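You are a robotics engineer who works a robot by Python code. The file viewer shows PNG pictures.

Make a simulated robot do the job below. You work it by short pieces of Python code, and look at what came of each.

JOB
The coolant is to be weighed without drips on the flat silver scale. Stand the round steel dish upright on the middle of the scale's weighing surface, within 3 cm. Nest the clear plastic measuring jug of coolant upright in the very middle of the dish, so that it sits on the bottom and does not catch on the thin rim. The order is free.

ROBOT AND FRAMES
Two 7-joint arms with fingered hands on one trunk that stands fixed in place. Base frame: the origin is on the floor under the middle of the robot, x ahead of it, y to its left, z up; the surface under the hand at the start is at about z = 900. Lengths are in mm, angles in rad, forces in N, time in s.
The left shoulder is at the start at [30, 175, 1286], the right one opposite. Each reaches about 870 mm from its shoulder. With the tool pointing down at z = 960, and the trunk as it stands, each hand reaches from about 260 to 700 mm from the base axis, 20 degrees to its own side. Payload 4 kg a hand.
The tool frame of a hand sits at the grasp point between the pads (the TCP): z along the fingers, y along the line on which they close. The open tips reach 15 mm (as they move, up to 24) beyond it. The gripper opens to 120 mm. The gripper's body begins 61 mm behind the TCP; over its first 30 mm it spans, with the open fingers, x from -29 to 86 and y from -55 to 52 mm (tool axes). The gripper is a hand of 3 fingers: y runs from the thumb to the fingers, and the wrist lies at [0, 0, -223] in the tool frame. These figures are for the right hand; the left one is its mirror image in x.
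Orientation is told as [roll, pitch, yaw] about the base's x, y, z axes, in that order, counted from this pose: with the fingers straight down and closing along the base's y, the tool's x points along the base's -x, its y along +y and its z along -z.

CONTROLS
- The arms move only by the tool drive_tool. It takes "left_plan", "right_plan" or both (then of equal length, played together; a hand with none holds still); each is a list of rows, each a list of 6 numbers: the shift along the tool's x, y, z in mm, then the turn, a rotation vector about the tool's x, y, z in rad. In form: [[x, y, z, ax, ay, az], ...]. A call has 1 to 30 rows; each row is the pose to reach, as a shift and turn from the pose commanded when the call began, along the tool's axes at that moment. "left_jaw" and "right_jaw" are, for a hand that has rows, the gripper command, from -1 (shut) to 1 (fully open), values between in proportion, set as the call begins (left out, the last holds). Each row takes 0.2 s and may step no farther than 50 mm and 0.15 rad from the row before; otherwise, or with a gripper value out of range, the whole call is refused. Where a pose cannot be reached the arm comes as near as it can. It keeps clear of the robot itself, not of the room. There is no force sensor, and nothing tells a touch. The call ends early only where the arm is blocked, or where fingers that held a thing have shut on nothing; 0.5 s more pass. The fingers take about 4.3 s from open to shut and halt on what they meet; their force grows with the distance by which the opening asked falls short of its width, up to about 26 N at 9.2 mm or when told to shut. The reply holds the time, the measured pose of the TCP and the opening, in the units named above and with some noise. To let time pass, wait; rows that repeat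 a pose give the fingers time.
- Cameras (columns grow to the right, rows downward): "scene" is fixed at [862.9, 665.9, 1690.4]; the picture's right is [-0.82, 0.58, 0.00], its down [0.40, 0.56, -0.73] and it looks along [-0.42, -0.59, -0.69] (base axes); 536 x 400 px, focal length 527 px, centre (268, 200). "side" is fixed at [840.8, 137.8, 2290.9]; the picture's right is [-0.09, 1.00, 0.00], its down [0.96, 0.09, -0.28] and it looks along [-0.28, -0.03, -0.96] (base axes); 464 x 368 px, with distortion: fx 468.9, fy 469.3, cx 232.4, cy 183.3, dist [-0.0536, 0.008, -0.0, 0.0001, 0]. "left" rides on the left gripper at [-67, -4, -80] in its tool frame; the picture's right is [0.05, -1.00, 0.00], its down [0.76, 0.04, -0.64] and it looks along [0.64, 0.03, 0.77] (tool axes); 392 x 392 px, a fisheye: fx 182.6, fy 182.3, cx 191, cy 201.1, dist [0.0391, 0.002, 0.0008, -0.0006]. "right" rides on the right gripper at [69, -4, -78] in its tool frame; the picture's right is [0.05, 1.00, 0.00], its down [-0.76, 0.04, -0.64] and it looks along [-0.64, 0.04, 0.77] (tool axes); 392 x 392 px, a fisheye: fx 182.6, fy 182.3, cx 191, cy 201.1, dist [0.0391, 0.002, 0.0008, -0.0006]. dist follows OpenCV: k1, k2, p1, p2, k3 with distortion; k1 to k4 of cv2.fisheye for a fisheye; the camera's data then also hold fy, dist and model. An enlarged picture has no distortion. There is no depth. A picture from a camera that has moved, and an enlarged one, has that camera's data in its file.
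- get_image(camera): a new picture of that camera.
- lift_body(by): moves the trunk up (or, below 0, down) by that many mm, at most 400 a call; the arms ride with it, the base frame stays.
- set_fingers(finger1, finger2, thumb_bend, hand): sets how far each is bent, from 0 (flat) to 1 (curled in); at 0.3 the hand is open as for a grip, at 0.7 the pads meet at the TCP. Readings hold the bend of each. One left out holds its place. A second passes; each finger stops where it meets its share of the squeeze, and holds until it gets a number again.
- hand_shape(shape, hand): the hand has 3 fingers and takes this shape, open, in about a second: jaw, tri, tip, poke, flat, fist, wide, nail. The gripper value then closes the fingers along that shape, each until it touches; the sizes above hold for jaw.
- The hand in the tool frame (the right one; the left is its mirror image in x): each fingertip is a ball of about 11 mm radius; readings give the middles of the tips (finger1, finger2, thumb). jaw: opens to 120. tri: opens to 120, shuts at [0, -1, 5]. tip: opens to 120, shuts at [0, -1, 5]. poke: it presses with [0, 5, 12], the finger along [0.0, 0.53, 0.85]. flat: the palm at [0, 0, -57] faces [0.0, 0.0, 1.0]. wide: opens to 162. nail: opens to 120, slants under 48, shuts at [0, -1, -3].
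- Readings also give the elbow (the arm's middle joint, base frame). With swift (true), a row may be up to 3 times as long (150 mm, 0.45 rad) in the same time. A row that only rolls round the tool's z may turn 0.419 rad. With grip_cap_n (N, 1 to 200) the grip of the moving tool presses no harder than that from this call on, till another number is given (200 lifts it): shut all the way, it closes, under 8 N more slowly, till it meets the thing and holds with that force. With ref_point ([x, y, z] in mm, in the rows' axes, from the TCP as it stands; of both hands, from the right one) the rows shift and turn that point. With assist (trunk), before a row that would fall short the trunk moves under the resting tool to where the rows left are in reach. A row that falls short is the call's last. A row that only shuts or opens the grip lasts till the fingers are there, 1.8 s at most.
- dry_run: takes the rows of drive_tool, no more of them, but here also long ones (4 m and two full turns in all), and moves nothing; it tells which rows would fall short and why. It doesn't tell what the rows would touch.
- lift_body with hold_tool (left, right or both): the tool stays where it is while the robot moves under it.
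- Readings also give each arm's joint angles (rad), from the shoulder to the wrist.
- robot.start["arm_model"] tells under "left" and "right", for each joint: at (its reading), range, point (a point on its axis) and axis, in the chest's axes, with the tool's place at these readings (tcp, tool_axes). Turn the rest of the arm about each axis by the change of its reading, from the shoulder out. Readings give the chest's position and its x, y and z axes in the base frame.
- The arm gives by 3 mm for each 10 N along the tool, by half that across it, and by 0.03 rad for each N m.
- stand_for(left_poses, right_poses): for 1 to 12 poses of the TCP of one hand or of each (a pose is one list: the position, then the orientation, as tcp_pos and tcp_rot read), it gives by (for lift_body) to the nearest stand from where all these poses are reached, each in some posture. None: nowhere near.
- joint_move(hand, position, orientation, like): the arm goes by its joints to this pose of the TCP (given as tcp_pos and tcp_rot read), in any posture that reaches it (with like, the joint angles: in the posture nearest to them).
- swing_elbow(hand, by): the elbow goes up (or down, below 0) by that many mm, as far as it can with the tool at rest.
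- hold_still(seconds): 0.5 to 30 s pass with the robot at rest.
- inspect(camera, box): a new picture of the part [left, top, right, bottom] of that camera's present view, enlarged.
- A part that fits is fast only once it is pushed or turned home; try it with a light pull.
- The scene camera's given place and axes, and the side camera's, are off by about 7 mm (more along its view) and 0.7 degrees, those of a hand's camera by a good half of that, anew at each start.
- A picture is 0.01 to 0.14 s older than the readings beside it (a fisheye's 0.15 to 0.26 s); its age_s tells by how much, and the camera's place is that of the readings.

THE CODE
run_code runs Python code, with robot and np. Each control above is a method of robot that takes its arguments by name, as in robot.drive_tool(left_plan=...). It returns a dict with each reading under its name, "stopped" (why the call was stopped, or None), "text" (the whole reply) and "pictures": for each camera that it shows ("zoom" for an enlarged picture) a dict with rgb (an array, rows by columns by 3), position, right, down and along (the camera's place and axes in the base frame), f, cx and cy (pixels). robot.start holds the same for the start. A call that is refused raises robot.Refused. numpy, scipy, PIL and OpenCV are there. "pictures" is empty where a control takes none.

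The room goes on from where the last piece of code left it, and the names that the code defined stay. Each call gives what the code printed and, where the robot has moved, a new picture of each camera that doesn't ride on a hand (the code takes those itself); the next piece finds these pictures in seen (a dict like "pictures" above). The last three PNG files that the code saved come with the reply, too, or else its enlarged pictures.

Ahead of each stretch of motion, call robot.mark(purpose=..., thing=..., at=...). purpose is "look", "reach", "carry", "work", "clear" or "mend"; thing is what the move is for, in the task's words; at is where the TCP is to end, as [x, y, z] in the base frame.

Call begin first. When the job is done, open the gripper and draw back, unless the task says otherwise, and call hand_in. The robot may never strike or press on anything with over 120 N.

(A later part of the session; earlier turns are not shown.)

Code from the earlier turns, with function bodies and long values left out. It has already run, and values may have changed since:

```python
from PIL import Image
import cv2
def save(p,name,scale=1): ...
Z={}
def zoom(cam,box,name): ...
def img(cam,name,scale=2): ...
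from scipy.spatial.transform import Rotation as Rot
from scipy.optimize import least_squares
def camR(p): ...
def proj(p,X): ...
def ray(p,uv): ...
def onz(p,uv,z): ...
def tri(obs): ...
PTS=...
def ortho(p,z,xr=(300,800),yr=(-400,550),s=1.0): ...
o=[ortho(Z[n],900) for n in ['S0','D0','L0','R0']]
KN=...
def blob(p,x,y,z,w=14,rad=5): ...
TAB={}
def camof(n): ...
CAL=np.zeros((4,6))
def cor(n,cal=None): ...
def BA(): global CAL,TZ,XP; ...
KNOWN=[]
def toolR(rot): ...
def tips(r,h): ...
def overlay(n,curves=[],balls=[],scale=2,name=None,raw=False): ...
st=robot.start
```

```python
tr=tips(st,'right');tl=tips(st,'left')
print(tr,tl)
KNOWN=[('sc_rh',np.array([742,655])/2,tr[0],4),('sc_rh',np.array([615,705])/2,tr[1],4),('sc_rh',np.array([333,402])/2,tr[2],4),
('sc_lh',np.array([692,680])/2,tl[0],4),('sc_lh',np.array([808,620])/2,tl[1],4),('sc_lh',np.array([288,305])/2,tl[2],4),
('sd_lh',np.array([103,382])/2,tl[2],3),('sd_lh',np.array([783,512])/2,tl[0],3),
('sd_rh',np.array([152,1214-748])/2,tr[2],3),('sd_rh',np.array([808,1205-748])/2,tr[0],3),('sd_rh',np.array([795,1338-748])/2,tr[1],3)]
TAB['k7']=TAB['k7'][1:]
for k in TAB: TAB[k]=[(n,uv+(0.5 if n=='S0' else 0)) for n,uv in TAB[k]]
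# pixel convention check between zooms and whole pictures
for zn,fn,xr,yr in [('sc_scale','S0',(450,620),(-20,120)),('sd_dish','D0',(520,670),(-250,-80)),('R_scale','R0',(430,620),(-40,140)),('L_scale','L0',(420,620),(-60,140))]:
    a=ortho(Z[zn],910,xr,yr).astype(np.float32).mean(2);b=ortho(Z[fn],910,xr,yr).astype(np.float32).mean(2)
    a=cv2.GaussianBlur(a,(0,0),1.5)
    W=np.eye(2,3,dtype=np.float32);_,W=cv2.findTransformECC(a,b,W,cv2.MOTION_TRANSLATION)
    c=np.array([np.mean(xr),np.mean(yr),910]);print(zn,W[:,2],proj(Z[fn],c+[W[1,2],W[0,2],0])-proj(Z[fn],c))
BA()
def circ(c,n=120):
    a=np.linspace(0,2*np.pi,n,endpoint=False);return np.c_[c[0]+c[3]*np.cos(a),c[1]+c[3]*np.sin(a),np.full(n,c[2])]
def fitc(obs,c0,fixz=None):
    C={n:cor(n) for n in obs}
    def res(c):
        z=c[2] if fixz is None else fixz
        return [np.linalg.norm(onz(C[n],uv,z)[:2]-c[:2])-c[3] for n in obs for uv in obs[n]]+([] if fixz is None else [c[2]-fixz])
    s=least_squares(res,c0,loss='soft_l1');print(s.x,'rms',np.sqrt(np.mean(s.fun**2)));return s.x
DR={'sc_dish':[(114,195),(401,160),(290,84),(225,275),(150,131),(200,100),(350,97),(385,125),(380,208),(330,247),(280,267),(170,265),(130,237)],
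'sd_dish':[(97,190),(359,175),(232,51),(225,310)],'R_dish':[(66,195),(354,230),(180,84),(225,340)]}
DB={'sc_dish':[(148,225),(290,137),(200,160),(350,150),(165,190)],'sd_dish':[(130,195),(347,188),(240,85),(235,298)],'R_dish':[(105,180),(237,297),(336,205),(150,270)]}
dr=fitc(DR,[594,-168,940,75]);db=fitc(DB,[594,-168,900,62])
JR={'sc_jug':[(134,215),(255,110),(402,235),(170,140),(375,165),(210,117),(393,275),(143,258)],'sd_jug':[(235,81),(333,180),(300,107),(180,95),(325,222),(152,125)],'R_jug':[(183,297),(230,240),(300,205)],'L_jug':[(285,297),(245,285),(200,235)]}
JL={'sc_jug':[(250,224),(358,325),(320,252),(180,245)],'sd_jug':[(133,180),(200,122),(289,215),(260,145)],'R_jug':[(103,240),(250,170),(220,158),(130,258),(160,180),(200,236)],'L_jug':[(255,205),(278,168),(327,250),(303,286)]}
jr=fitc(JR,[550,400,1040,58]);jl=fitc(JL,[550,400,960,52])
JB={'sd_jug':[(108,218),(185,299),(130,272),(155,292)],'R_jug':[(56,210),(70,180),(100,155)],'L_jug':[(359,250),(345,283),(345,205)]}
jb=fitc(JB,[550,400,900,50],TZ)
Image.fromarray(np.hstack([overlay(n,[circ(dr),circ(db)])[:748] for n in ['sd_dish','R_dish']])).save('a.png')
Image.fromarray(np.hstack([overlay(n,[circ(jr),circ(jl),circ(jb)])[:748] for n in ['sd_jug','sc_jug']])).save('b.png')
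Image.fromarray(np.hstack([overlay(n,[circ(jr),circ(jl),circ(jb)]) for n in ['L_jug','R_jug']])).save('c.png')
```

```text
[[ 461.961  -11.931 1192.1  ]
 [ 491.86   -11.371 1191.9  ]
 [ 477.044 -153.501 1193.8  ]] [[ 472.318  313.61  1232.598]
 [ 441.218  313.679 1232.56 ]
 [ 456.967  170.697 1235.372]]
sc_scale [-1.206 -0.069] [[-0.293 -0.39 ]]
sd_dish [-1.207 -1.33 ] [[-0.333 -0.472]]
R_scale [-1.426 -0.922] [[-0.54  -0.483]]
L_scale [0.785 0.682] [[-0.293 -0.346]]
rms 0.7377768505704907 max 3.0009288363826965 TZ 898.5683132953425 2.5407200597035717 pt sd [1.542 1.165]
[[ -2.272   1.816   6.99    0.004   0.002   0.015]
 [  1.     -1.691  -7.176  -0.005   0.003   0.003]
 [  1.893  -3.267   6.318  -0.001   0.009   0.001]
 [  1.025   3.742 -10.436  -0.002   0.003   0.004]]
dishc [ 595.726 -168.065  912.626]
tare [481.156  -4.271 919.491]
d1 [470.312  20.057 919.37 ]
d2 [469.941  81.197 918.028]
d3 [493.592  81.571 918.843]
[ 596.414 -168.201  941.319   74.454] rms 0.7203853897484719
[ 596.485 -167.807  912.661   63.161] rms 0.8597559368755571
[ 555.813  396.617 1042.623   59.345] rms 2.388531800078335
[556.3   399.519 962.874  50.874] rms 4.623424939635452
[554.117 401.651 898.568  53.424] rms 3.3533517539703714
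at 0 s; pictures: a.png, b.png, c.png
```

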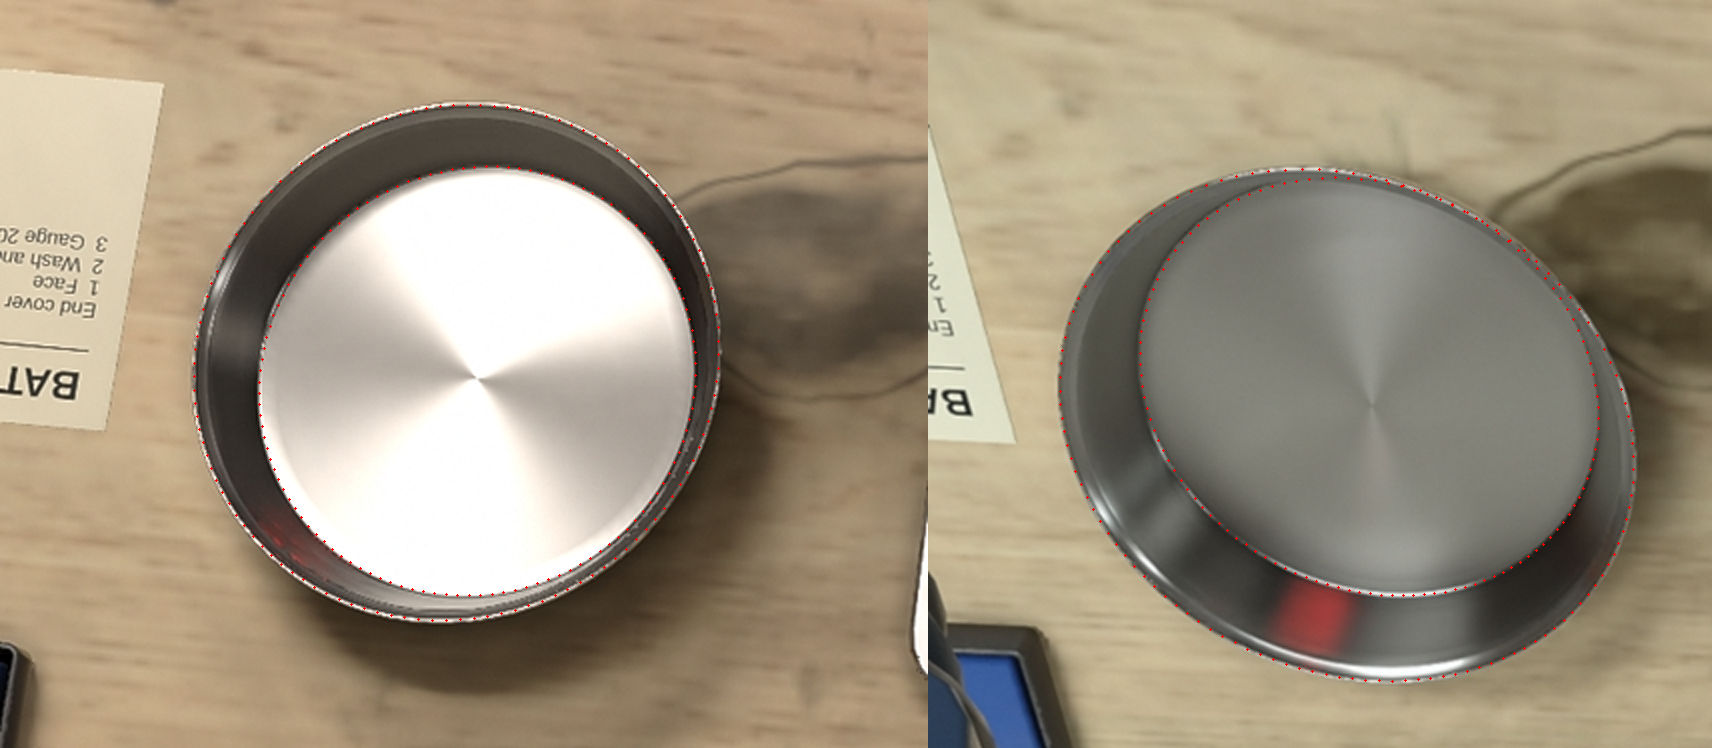

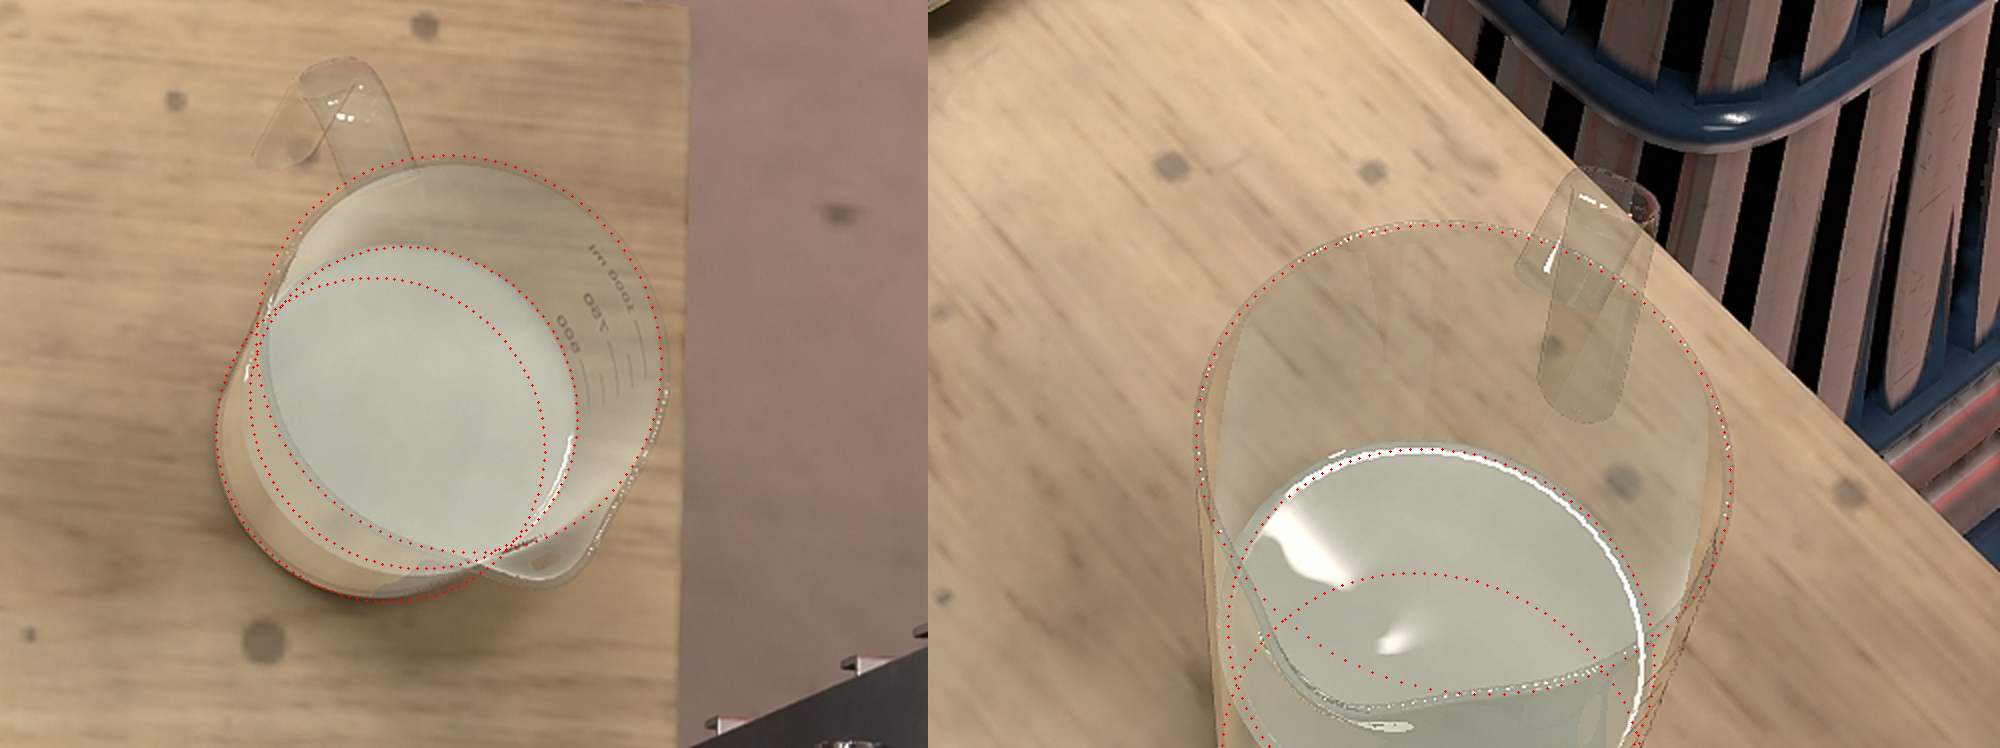

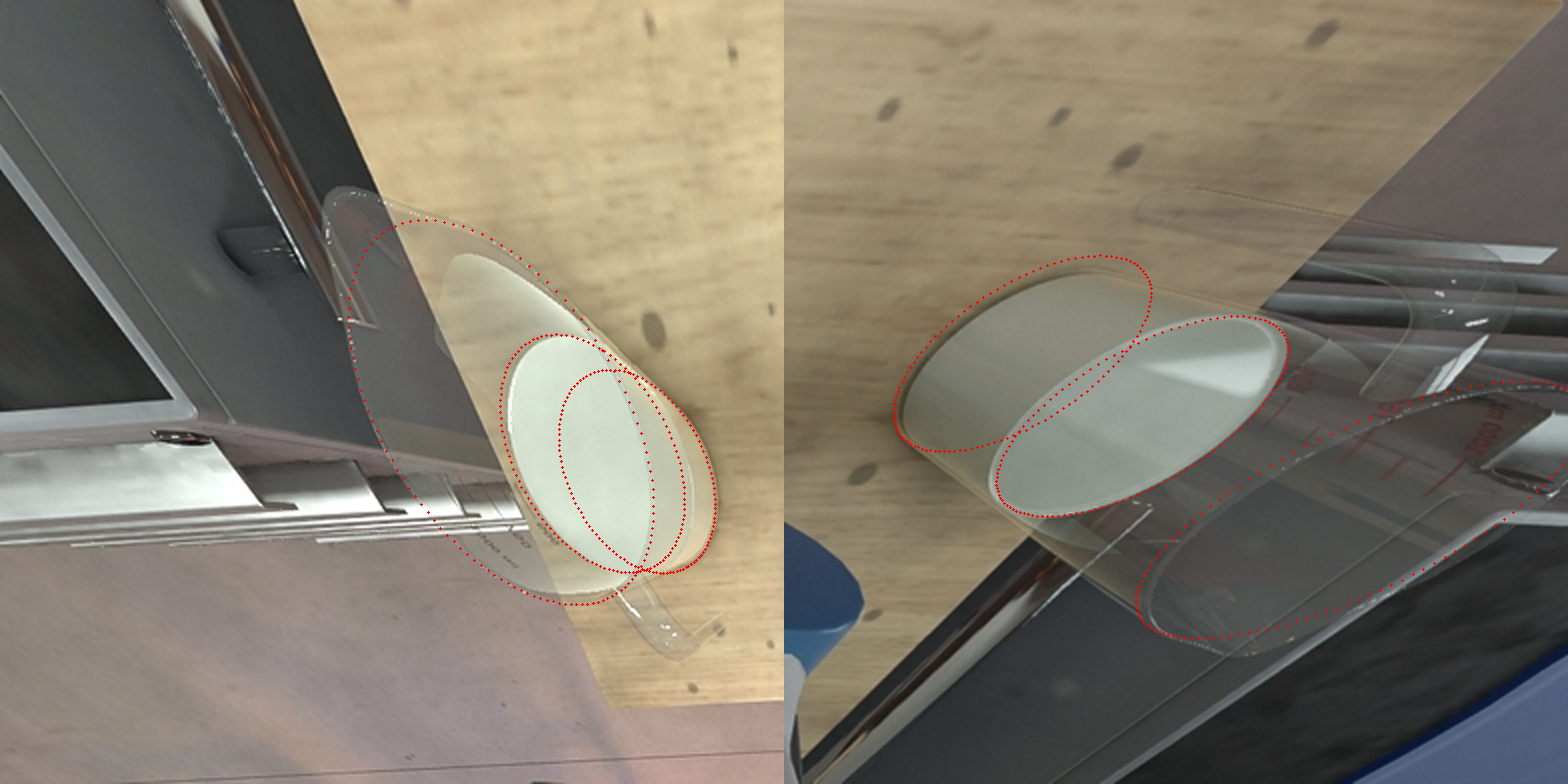

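```python
for k in TAB: TAB[k]=[(n,uv+(0.5 if n!='S0' else 0)) for n,uv in TAB[k]]
def add(k,n,u,v,off=0): TAB.setdefault(k,[]).append((n,np.array([(u-off+.5)/2,(v+.5)/2])))
add('k7','sd_jug',425,25);add('k11','sd_jug',176,100);add('k8','sd_jug',264,642);add('k13','sd_jug',29,634)
for k,u,v in [('k2',1170,166),('k3',1372,171),('k7',1851,492),('k13',944,597),('k12',1621,483),('k11',1553,346)]: add(k,'sc_jug',u,v,928)
for k,u,v in [('k8',652,329),('k7',693,688),('k11',770,644),('k13',771,309),('k12',720,631)]: add(k,'L_jug',u,v)
for k,u,v in [('k7',1322,33),('k3',888,108),('k11',1059,116),('k12',1127,157),('k8',862,474)]: add(k,'R_jug',u,v,784)
BA()
for k in TAB: print(k,[(n,np.round(onz(cor(n),uv,TZ)[:2]-XP[k][:2],1).tolist()) for n,uv in TAB[k]])
dr=fitc(DR,dr);db=fitc(DB,db)
JR={'sc_jug':[(133,215),(255,110),(403,235),(170,140),(375,165),(210,117)],'sd_jug':[(235,80),(335,180),(300,105),(180,94)],'R_jug':[(300,205),(360,193)],'L_jug':[(290,298),(245,285)]}
jr=fitc(JR,jr)
JL={'sc_jug':[(250,222),(361,325),(322,250)],'sd_jug':[(133,180),(200,122),(289,215),(260,145)],'R_jug':[(103,240),(251,170),(220,158),(130,258),(200,236)],'L_jug':[(255,205),(278,168),(303,286)]}
jl=fitc(JL,jl)
JB={'sd_jug':[(108,218),(185,299),(130,272),(155,292)],'R_jug':[(56,210),(72,181)],'L_jug':[(359,250),(345,283),(345,205)]}
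jb=fitc(JB,jb,TZ)
Image.fromarray(np.hstack([overlay(n,[circ(jr),circ(jl),circ(jb)])[:748] for n in ['sd_jug','sc_jug']])).save('b.png')
Image.fromarray(np.hstack([overlay(n,[circ(jr),circ(jl),circ(jb)]) for n in ['L_jug','R_jug']])).save('c.png')
def T(*obs): return tri([(cor(n),uv) for n,uv in obs])
print('spout',T(('sd_jug',(277,293)),('sc_jug',(205,359)),('L_jug',(168,94)),('R_jug',(222,328))))
print('handle end',T(('sd_jug',(141,82)),('sc_jug',(328,208)),('R_jug',(178,104))))
print('handle top',T(('sd_jug',(168,32)),('sc_jug',(345,90)),('L_jug',(340,326)),('R_jug',(358,135))))
o=[ortho(cor(n),XP['d2'][2],(430,710),(-60,160),2) for n in ['sd_scale','sc_scale','R_scale']]
Image.fromarray(np.hstack(o)).save('a.png')
```

```text
rms 0.628290523933573 max 3.062433539254065 TZ 899.9564952539012 2.256251528328946 pt sd [1.393 1.154]
[[ -2.712   2.196   6.344   0.004   0.002   0.015]
 [  2.054  -0.496  -6.618  -0.004   0.002   0.002]
 [  1.461  -2.593   4.935   0.001   0.005   0.002]
 [  1.09    4.247 -10.719  -0.      0.002   0.004]]
dishc [ 595.885 -168.223  911.975]
tare [481.12   -4.068 918.776]
d1 [470.418  20.29  918.722]
d2 [470.184  81.523 917.603]
d3 [493.92   81.948 918.324]
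k1 [('S0', [-0.3, -0.1]), ('D0', [0.0, 0.1]), ('L0', [0.3, 0.2]), ('R0', [0.0, -0.3])]
k2 [('S0', [-0.0, 0.0]), ('D0', [0.0, 0.2]), ('L0', [0.0, 0.2]), ('R0', [-0.3, -0.1]), ('sc_jug', [0.1, -0.3])]
k3 [('S0', [0.1, 0.1]), ('D0', [0.3, 0.3]), ('L0', [0.1, 0.4]), ('R0', [0.2, 0.2]), ('sc_jug', [-0.0, -0.3]), ('R_jug', [-0.4, -0.5])]
k4 [('S0', [-0.4, -0.0]), ('L0', [-0.2, -0.1]), ('R0', [0.3, -0.0])]
k5 [('S0', [0.1, 0.4]), ('D0', [0.2, -0.3]), ('L0', [-0.6, 0.8]), ('R0', [0.2, -0.1])]
k6 [('S0', [-0.1, 0.2]), ('L0', [-0.3, -0.0]), ('R0', [0.3, -0.1])]
k7 [('D0', [0.2, 0.2]), ('L0', [-0.0, 0.8]), ('R0', [-0.7, 1.1]), ('sd_jug', [-0.2, -0.1]), ('sc_jug', [-0.4, -0.2]), ('L_jug', [-0.2, -0.0]), ('R_jug', [0.2, 0.0])]
k8 [('D0', [-0.2, -0.5]), ('L0', [-0.4, -0.6]), ('R0', [-0.7, -0.0]), ('sd_jug', [-0.3, -0.2]), ('L_jug', [0.2, 0.1]), ('R_jug', [-0.2, 0.3])]
k9 [('S0', [-0.0, 0.0]), ('D0', [0.1, -0.0])]
k10 [('S0', [-0.1, 0.0]), ('R0', [0.1, -0.1])]
k11 [('D0', [0.6, 0.2]), ('L0', [0.2, 0.3]), ('R0', [0.7, 0.4]), ('sd_jug', [-0.4, 0.1]), ('sc_jug', [-0.6, 0.1]), ('L_jug', [-0.3, -0.1]), ('R_jug', [0.0, -0.4])]
k13 [('sd_jug', [-0.0, 0.0]), ('sc_jug', [0.1, 0.4]), ('L_jug', [-0.0, -0.2])]
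k12 [('sc_jug', [1.0, 0.4]), ('L_jug', [-0.9, -0.4]), ('R_jug', [0.4, 0.7])]
[ 596.316 -168.384  941.01    74.512] rms 0.7373976311546685
[ 596.333 -167.999  912.35    63.191] rms 0.8796678756458693
[ 557.077  397.562 1043.662   60.239] rms 1.8029463519377373
[556.549 399.072 963.002  51.527] rms 1.3957752322356292
[555.092 399.544 899.956  51.613] rms 2.6203784691604253
spout (array([ 623.39 ,  426.404, 1041.468]), [1.5, 5.1, 3.4, 2.9])
handle end (array([472.088, 361.634, 929.088]), [0.8, 2.7, 2.0])
handle top (array([ 468.063,  359.251, 1031.115]), [0.6, 2.1, 1.7, 3.0])
at 0 s; pictures: b.png, c.png, a.png
```

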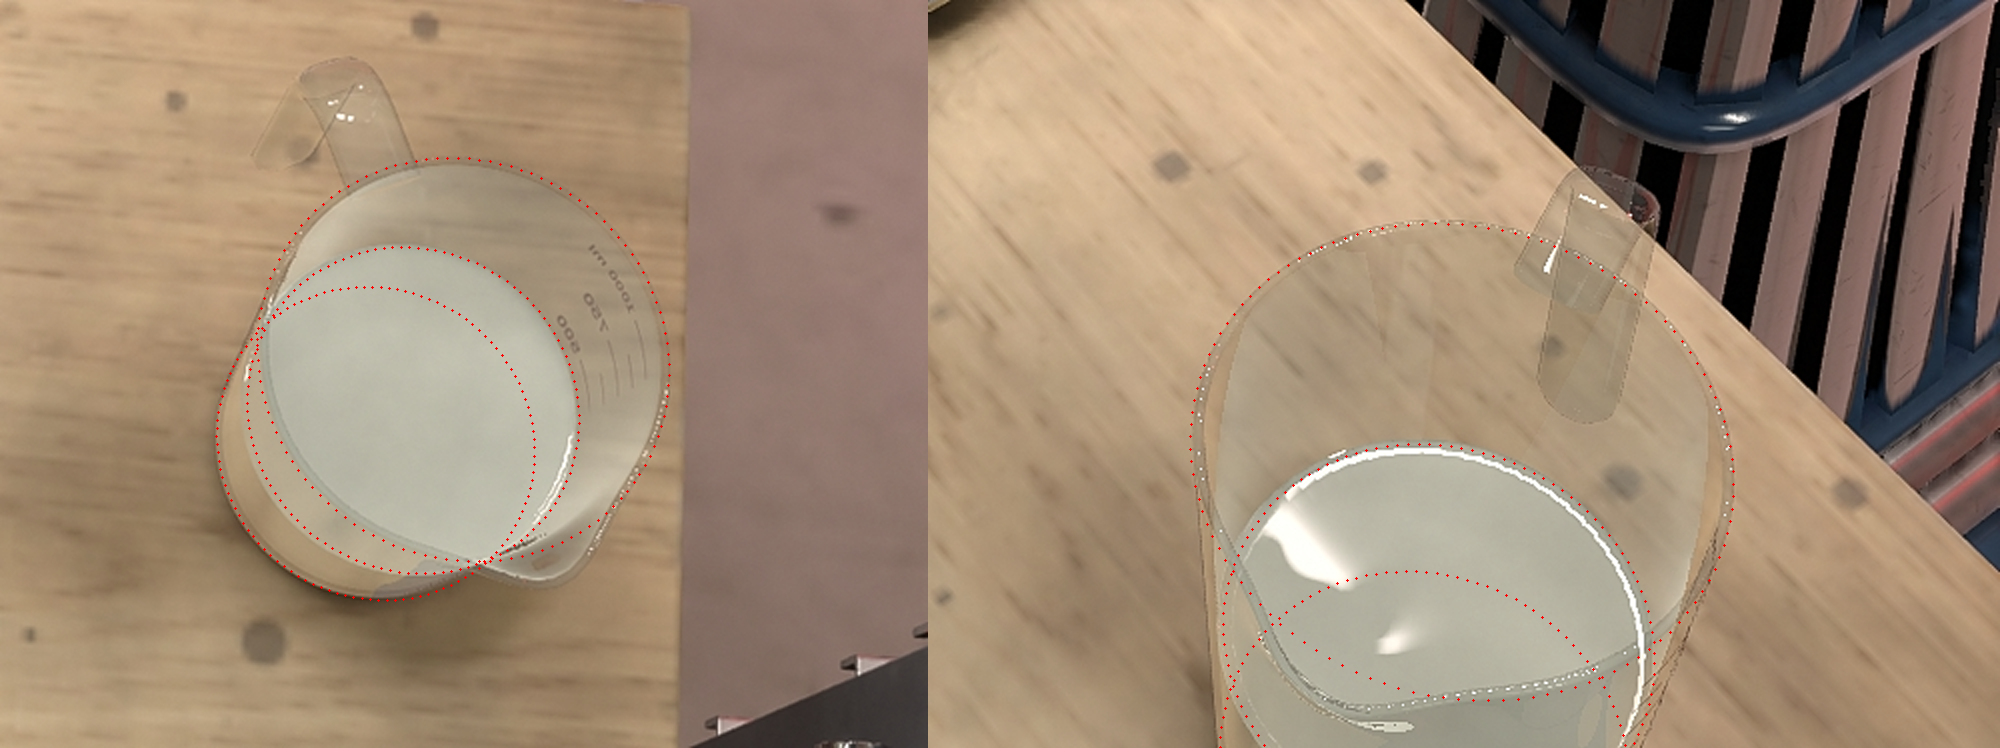

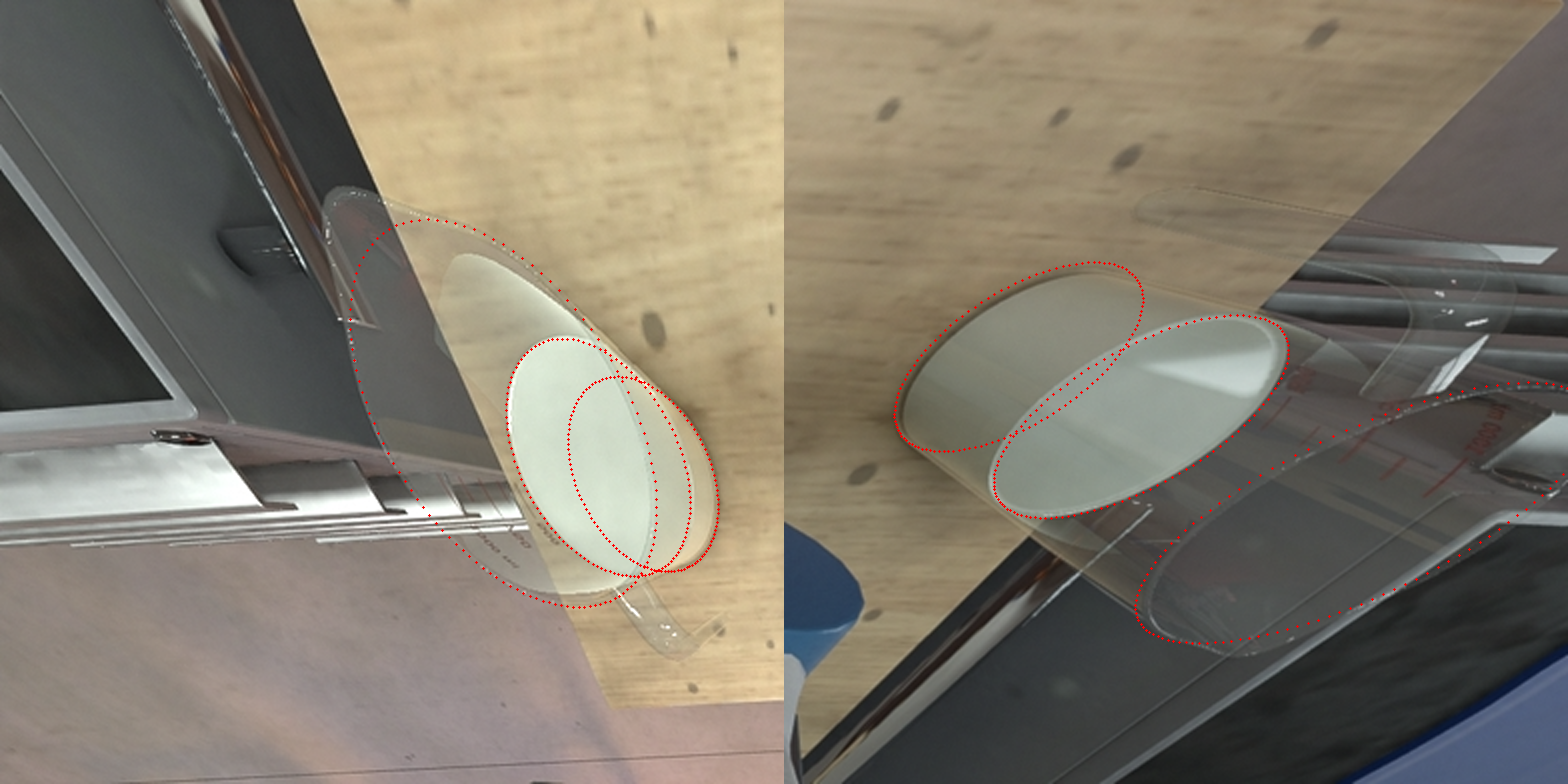

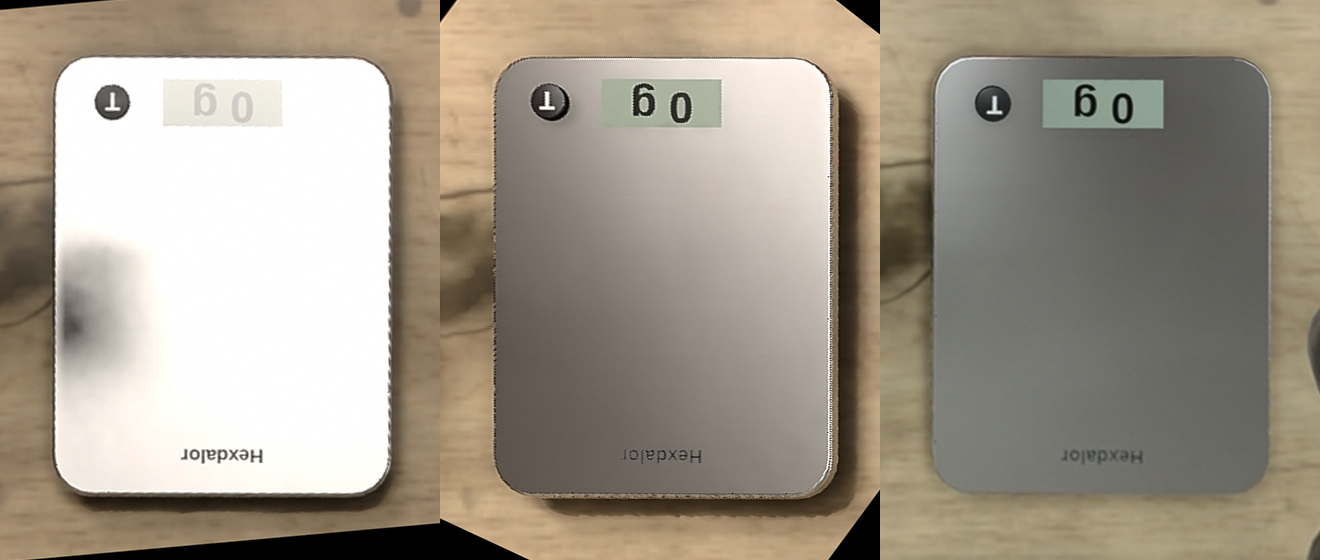

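```python
def intool(X,r,h): return (X-np.asarray(r[h+'_tcp_pos']))@toolR(r[h+'_tcp_rot'])
h2=lambda u,v:(u/2,v/2)
for nm,o in [('f mid',[('sc_lh',h2(615,530)),('sd_lh',h2(753,505)),('L0',h2(88,417))]),('f dist',[('sc_lh',h2(641,649)),('sd_lh',h2(776,541)),('L0',h2(112,360))]),('thumb',[('sc_lh',h2(296,236)),('sd_lh',h2(195,395)),('L0',h2(640,438))])]:
    X,e=T(*o);X2,e2=T(*o[:2]);print(nm,intool(X,st,'left'),e,intool(X2,st,'left'),e2)
print(robot.stand_for(left_poses=[[557,398,1025,0,0,0.4],[557,398,1130,0,0,0.4],[577,51,1055,0,0,0.],[577,51,1160,0,0,0.]],right_poses=[[596,-168,920,0,0,0],[577,51,940,0,0,0]])['text'])
def virt(n,target,up,f=500,size=700,raw=False):
    p=Z[n] if raw else cor(n);a=np.asarray(target,float)-p['position'];a/=np.linalg.norm(a)
    r=np.cross(a,up);r/=np.linalg.norm(r);d=np.cross(a,r)
    u,v=np.meshgrid(np.arange(size)+.5-size/2,np.arange(size)+.5-size/2)
    P=p['position']+(a*f+u.reshape(-1,1)*r+v.reshape(-1,1)*d)
    uv=(proj(p,P)-.5).astype(np.float32)
    return cv2.remap(np.asarray(p['rgb']).astype(np.uint8),uv[:,0].reshape(u.shape),uv[:,1].reshape(u.shape),cv2.INTER_CUBIC)
zoom('right',[35,155,145,285],'R_th');zoom('right',[240,150,350,285],'R_fi');
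```

```text
f mid [-26.965  58.349 -29.984] [0.7, 0.6, 0.8] [-27.321  58.7   -31.305] [0.1, 0.1]
f dist [-26.296  67.554  -6.795] [0.6, 0.2, 0.8] [-26.143  67.646  -7.306] [0.2, 0.2]
thumb [-13.898 -55.01  -29.588] [0.6, 0.8, 1.4] [-13.361 -54.59  -29.775] [0.1, 0.1]
by: 0.0
R_th {'position': array([ 410. ,  -87.7, 1272.4]), 'right': array([-0.053,  0.999,  0.001]), 'down': array([0.765, 0.04 , 0.643]), 'along': array([ 0.642,  0.035, -0.766]), 'f': 401.2, 'cx': 487.5, 'cy': 133.1, 'age_s': 0.188, 'rgb': (392, 392, 3)}
R_fi {'position': array([ 410. ,  -87.7, 1272.4]), 'right': array([-0.053,  0.999,  0.001]), 'down': array([0.765, 0.04 , 0.643]), 'along': array([ 0.642,  0.035, -0.766]), 'f': 381.3, 'cx': -92.1, 'cy': 142.9, 'age_s': 0.188, 'rgb': (392, 392, 3)}
at 0 s; pictures: scene, side, R_th.png, R_fi.png
```

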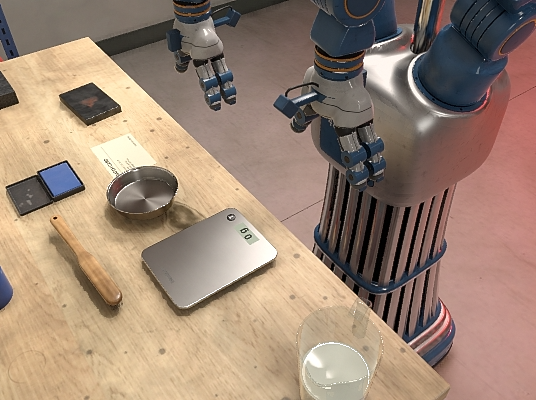

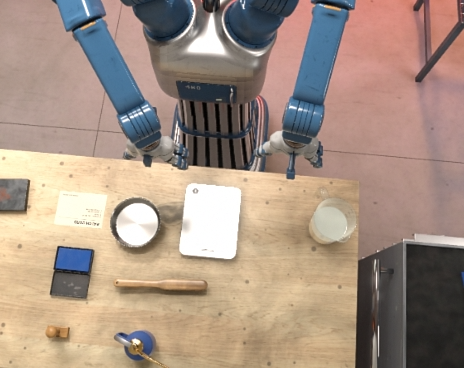

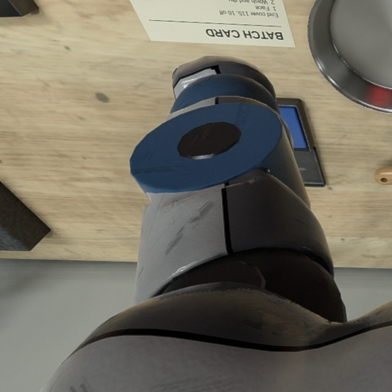

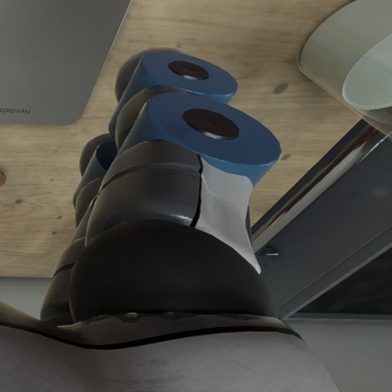

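```python
zoom('scene',[100,160,190,227],'sc_dish2')
zoom('left',[335,45,380,100],'L_dish')
for uv in [(240,301),(350,269),(300,292),(190,291)]:
    print(uv,[(z,round(float(np.linalg.norm(onz(cor('sc_dish'),uv,z)[:2]-dr[:2])),1)) for z in (900,905,910)])
zoom('scene',[320,288,400,348],'sc_handle')
```

```text
sc_dish2 {'position': array([ 862.9,  665.9, 1690.4]), 'right': array([-0.816,  0.578,  0.   ]), 'down': array([ 0.398,  0.561, -0.726]), 'along': array([-0.42 , -0.592, -0.688]), 'f': 3139.1, 'cx': 1000.5, 'cy': 238.7, 'age_s': 0.107, 'rgb': (400, 536, 3)}
L_dish {'position': array([ 523.4,  240. , 1317.3]), 'right': array([-0.054, -0.999,  0.   ]), 'down': array([-0.764,  0.042,  0.644]), 'along': array([-0.643,  0.035, -0.765]), 'f': 285.7, 'cx': -221.0, 'cy': 612.6, 'age_s': 0.191, 'rgb': (392, 392, 3)}
(240, 301) [(900, 54.1), (905, 58.8), (910, 63.6)]
(350, 269) [(900, 56.1), (905, 60.1), (910, 64.4)]
(300, 292) [(900, 52.7), (905, 57.9), (910, 63.0)]
(190, 291) [(900, 57.7), (905, 60.7), (910, 64.0)]
sc_handle {'position': array([ 862.9,  665.9, 1690.4]), 'right': array([-0.816,  0.578,  0.   ]), 'down': array([ 0.398,  0.561, -0.726]), 'along': array([-0.42 , -0.592, -0.688]), 'f': 3514.0, 'cx': -345.3, 'cy': -586.7, 'age_s': 0.107, 'rgb': (400, 536, 3)}
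at 0 s; pictures: sc_dish2.png, L_dish.png, sc_handle.png
```

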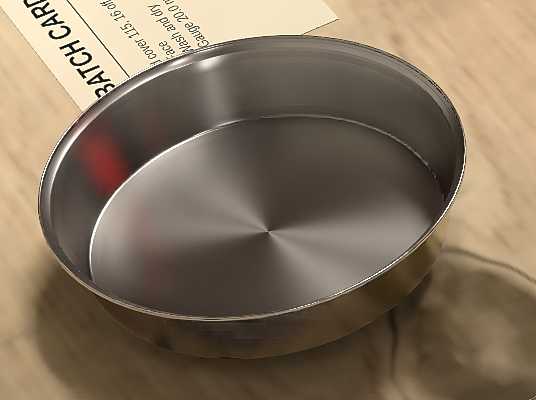

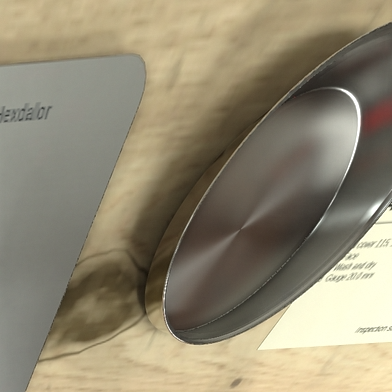

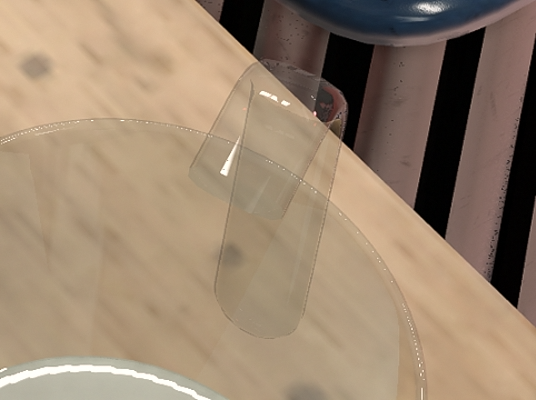

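```python
from scipy.spatial.transform import Slerp
from scipy.special import comb
CMD={h:(np.array(st[h+'_tcp_pos'],float),toolR([0,0,0])) for h in ('left','right')}
def rows(h,poses,base=None):
    p0,R0=CMD[h] if base is None else base
    return [[float(v) for v in np.r_[R0.T@(p-p0),Rot.from_matrix(R0.T@R).as_rotvec()]] for p,R in poses]
def ease(t): return 0.5-0.5*np.cos(np.pi*np.clip(t,0,1))
def path(a,b,n,via=[],rspan=(0,1)):
    P=np.array([a[0]]+list(via)+[b[0]],float);m=len(P)-1;t=np.linspace(0,1,400)
    C=sum(comb(m,i)*((1-t)**(m-i)*t**i)[:,None]*P[i] for i in range(m+1))
    L=np.r_[0,np.cumsum(np.linalg.norm(np.diff(C,axis=0),axis=1)+1e-9)];L/=L[-1]
    sl=Slerp([0,1],Rot.from_matrix([a[1],b[1]]));out=[]
    for k in range(1,n+1):
        s=ease(k/n);out.append((np.array([np.interp(s,L,C[:,j]) for j in range(3)]),sl(ease((k/n-rspan[0])/(rspan[1]-rspan[0]))).as_matrix()))
    return out
def drive(plans,**kw):
    global last
    last=robot.drive_tool(**{h+'_plan':rows(h,p) for h,p in plans.items()},**kw)
    for h,p in plans.items(): CMD[h]=p[-1]
    print(last['text']);return last
def er(az): return np.array([np.cos(np.radians(az)),np.sin(np.radians(az)),0])
ez=np.array([0,0,1.])
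def pinch(c,az,r,z,tilt): return (np.array([c[0],c[1],z])+r*er(az),toolR([np.radians(tilt),0,np.radians(az+90)]))
gD=pinch(dr,-120,70.5,933,40);uW=np.sin(np.radians(19))*er(-120)+np.cos(np.radians(19))*ez
preD=(gD[0]+45*uW,gD[1]);SC=np.array([577,51.3])
plD=pinch(SC,-120,70.5,951,40)
print(robot.dry_run(right_plan=rows('right',[preD,gD,(gD[0]+60*ez,gD[1]),(plD[0]+40*ez,plD[1]),plD]))['text'])
JC=np.array([556.8,398.3])
gJ=pinch(JC,-67,57,1012,25);plJ=pinch(SC,-105,57,1042,25)
print(robot.dry_run(left_plan=rows('left',[(gJ[0]+70*ez,gJ[1]),gJ,(gJ[0]+100*ez,gJ[1]),(plJ[0]+70*ez,plJ[1]),plJ]))['text'])
```

```text
every row is in reach
right fingertips at the last pose, as now bent (base frame): [[557.0, 45.0, 991.0], [583.0, 30.0, 991.0], [515.0, -58.0, 901.0]]
left hand would fall short: row 4, 5 (row 4: the arm would meet the other arm; short by 55.0 mm and 0.105 rad; the last pose is in reach with the trunk moved by 100.0 mm; with assist the robot looks for a place from which the rows are in reach)
left fingertips at the last pose, as now bent (base frame): [[593.0, 56.0, 1067.0], [564.0, 64.0, 1067.0], [545.0, -66.0, 1009.0]]
at 0 s; pictures: scene, side
```

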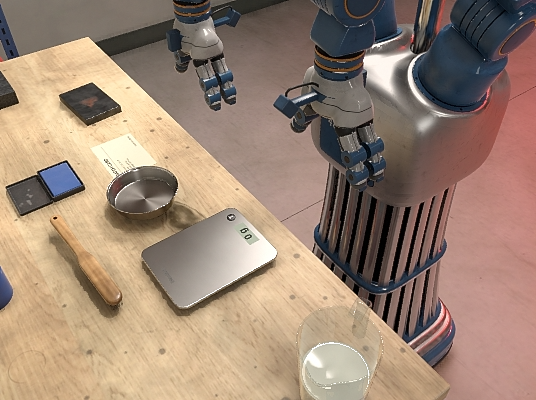

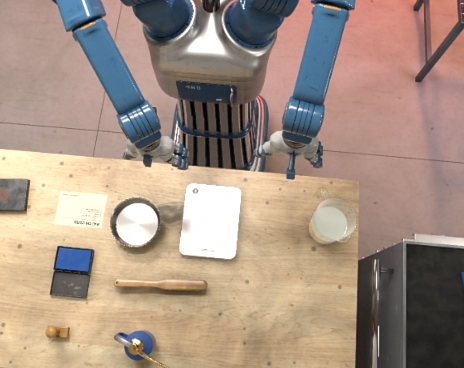

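```python
robot.mark(purpose='reach',thing='round steel dish',at=[float(v) for v in gD[0]])
preD=(gD[0]+38*uW,gD[1])
drive({'right':path(CMD['right'],preD,16,via=[preD[0]+80*uW],rspan=(0,0.9))},right_jaw=20/60-1)
img('right','R1')
def box(cam,X,half):
    u=proj(cor({'scene':'S0','side':'D0'}[cam]),X)[0];W,H=(536,400) if cam=='scene' else (464,368)
    return [max(0,int(u[0]-half*W/H)),max(0,int(u[1]-half)),min(W,int(u[0]+half*W/H)),min(H,int(u[1]+half))]
zoom('scene',box('scene',gD[0]+[0,10,15],50),'sc_1');zoom('right',[125,130,275,290],'R_1z');save(Z['R_1z'],'R_1z.png',2)
```

```text
t: 3.9
left_tcp_pos: [456.5, 242.8, 1238.2]
left_tcp_rot: [-0.001, 0.002, 0.001]
left_width: 120.0
left_shape: jaw
left_bend: [0.3, 0.3, 0.3]
left_fingertips: [[-15.6, 70.9, 5.4], [15.5, 71.0, 5.5], [-0.1, -72.0, 2.8]]
left_joint angles: [-0.023, 0.321, -0.037, 1.754, -0.382, 1.093, 1.742]
left_elbow: [168.3, 275.8, 1571.2]
right_tcp_pos: [554.5, -241.1, 967.8]
right_tcp_rot: [0.694, -0.002, -0.52]
right_width: 19.7
right_shape: jaw
right_bend: [0.63, 0.63, 0.63]
right_fingertips: [[15.2, 21.0, 5.1], [-14.7, 20.7, 5.1], [0.6, -22.1, 2.5]]
right_joint angles: [0.796, 1.059, 0.501, 1.524, -0.072, 0.475, -1.616]
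right_elbow: [256.1, -415.4, 1344.4]
right joints allow a turn about the tool's z of: [5.411, -2.094]
trunk travel left (down, up): [-347.0, 193.0]
chest position: [0.1, 0.9, 1284.7]
chest axes: [[1.0, 0.0004, -0.0004], [-0.0004, 1.0, -0.0001], [0.0004, 0.0001, 1.0]]
R1 {'position': array([ 469.6, -254.8, 1023.2]), 'right': array([0.333, 0.694, 0.638]), 'down': array([ 0.474, -0.708,  0.523]), 'along': array([ 0.815,  0.129, -0.565]), 'f': 182.6, 'cx': 191.0, 'cy': 201.1, 'fy': 182.3, 'dist': array([ 0.039,  0.002,  0.001, -0.001]), 'model': 'fisheye', 'age_s': 0.183, 'rgb': (392, 392, 3)}
sc_1 {'position': array([ 862.9,  665.9, 1690.4]), 'right': array([-0.816,  0.578,  0.   ]), 'down': array([ 0.398,  0.561, -0.726]), 'along': array([-0.42 , -0.592, -0.688]), 'f': 2108.4, 'cx': 756.0, 'cy': 332.0, 'age_s': 0.101, 'rgb': (400, 536, 3)}
R_1z {'position': array([ 469.6, -254.8, 1023.2]), 'right': array([0.333, 0.694, 0.638]), 'down': array([ 0.474, -0.708,  0.523]), 'along': array([ 0.815,  0.129, -0.565]), 'f': 391.8, 'cx': 171.2, 'cy': 171.2, 'age_s': 0.183, 'rgb': (392, 392, 3)}
at 4 s; pictures: scene, side, R1.png, sc_1.png, R_1z.png
```

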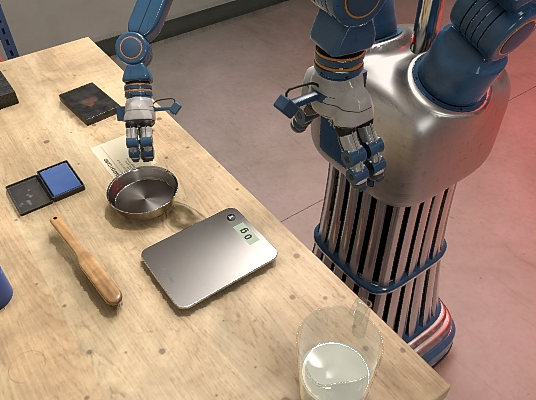

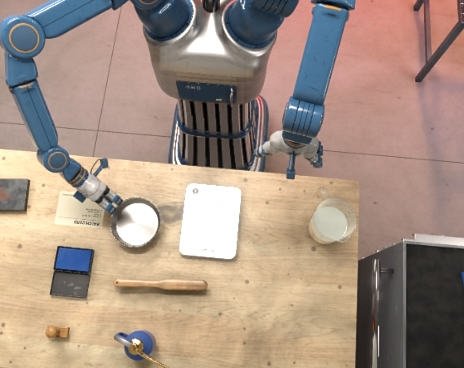

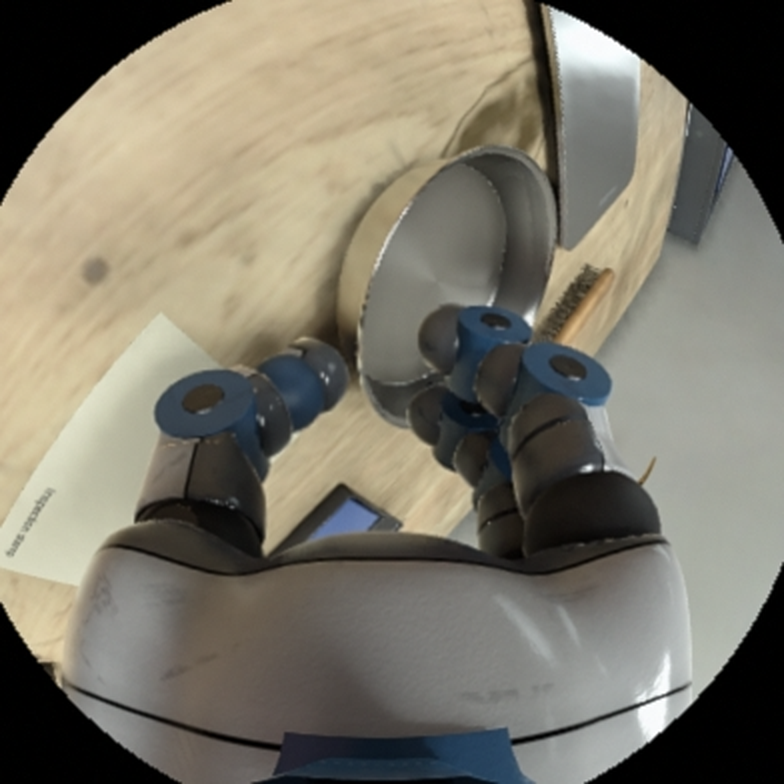

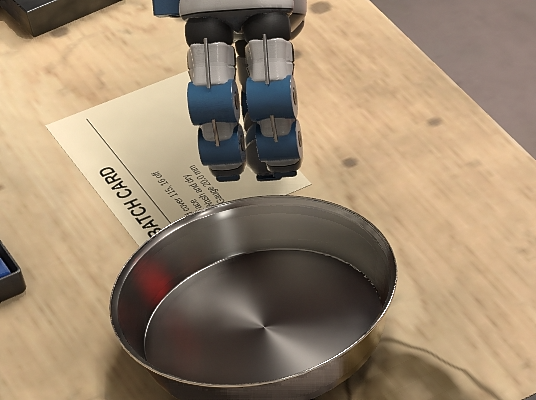

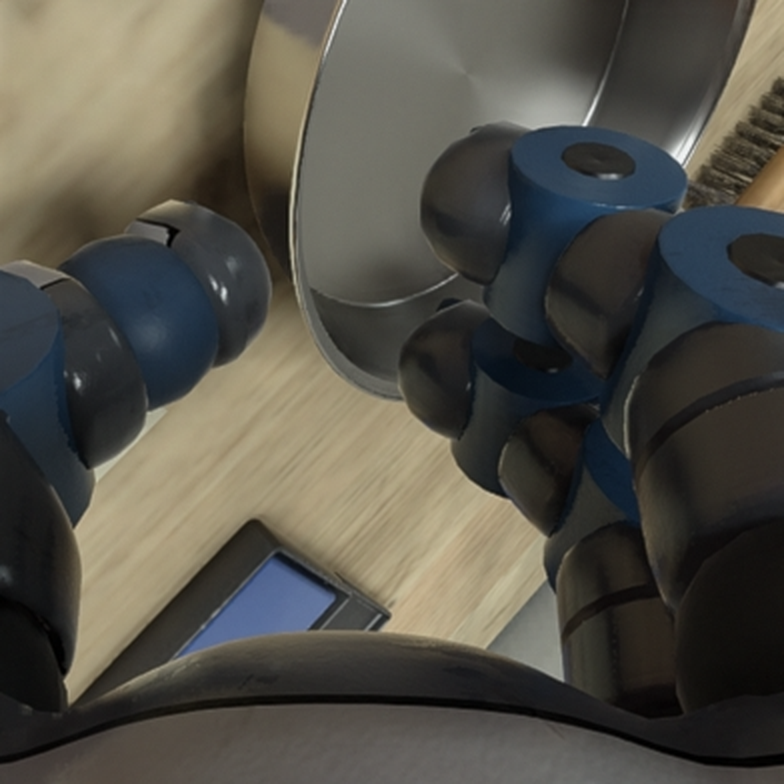

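```python
def onx(n,uv,x,r,h):
    o,d=ray(cor(n),uv);R=toolR(r[h+'_tcp_rot']);o=intool(o,r,h);d=d@R;return o+d*(x-o[0])/d[0]
r1=last
for nm,uv,x in [('mid',h2(567,366),27),('dist',h2(493,321),26.3),('thumb',h2(203,398),13.7)]: print(nm,onx('R1',uv,x,r1,'right'))
for nm,uv,x in [('mid0',h2(630,387),27),('dist0',h2(617,341),26.3),('thumb0',h2(156,407),13.7)]: print(nm,onx('R0',uv,x,st,'right'))
add('k5','R1',95,270)
PTS['dishc'].append(('R_1z',h2(470,75)))
overlay('R1',[circ(dr),circ(db),[XP['k5'],XP['dishc']]],balls=[(t,11) for t in tips(r1,'right')],name='a.png')
overlay('R_1z',[circ(dr),circ(db),[XP['dishc']]],balls=[(t,11) for t in tips(r1,'right')],name='b.png')
zoom('side',box('side',gD[0]+[0,10,15],36),'sd_1')
overlay('sd_1',[circ(dr),circ(db),[XP['dishc']]],balls=[(t,11) for t in tips(r1,'right')],name='c.png');
```

```text
mid [ 27.     42.522 -20.052]
dist [26.3   28.874  1.877]
thumb [ 13.7   -47.265 -21.609]
mid0 [ 27.     58.628 -25.573]
dist0 [26.3   69.972 -0.625]
thumb0 [ 13.7   -60.235 -23.913]
sd_1 {'position': array([ 840.8,  137.8, 2290.9]), 'right': array([-0.091,  0.996,  0.   ]), 'down': array([ 0.956,  0.088, -0.28 ]), 'along': array([-0.279, -0.026, -0.96 ]), 'f': 2364.4, 'cx': 809.2, 'cy': 61.4, 'age_s': 0.124, 'rgb': (374, 464, 3)}
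at 4 s; pictures: b.png, sd_1.png, c.png
```

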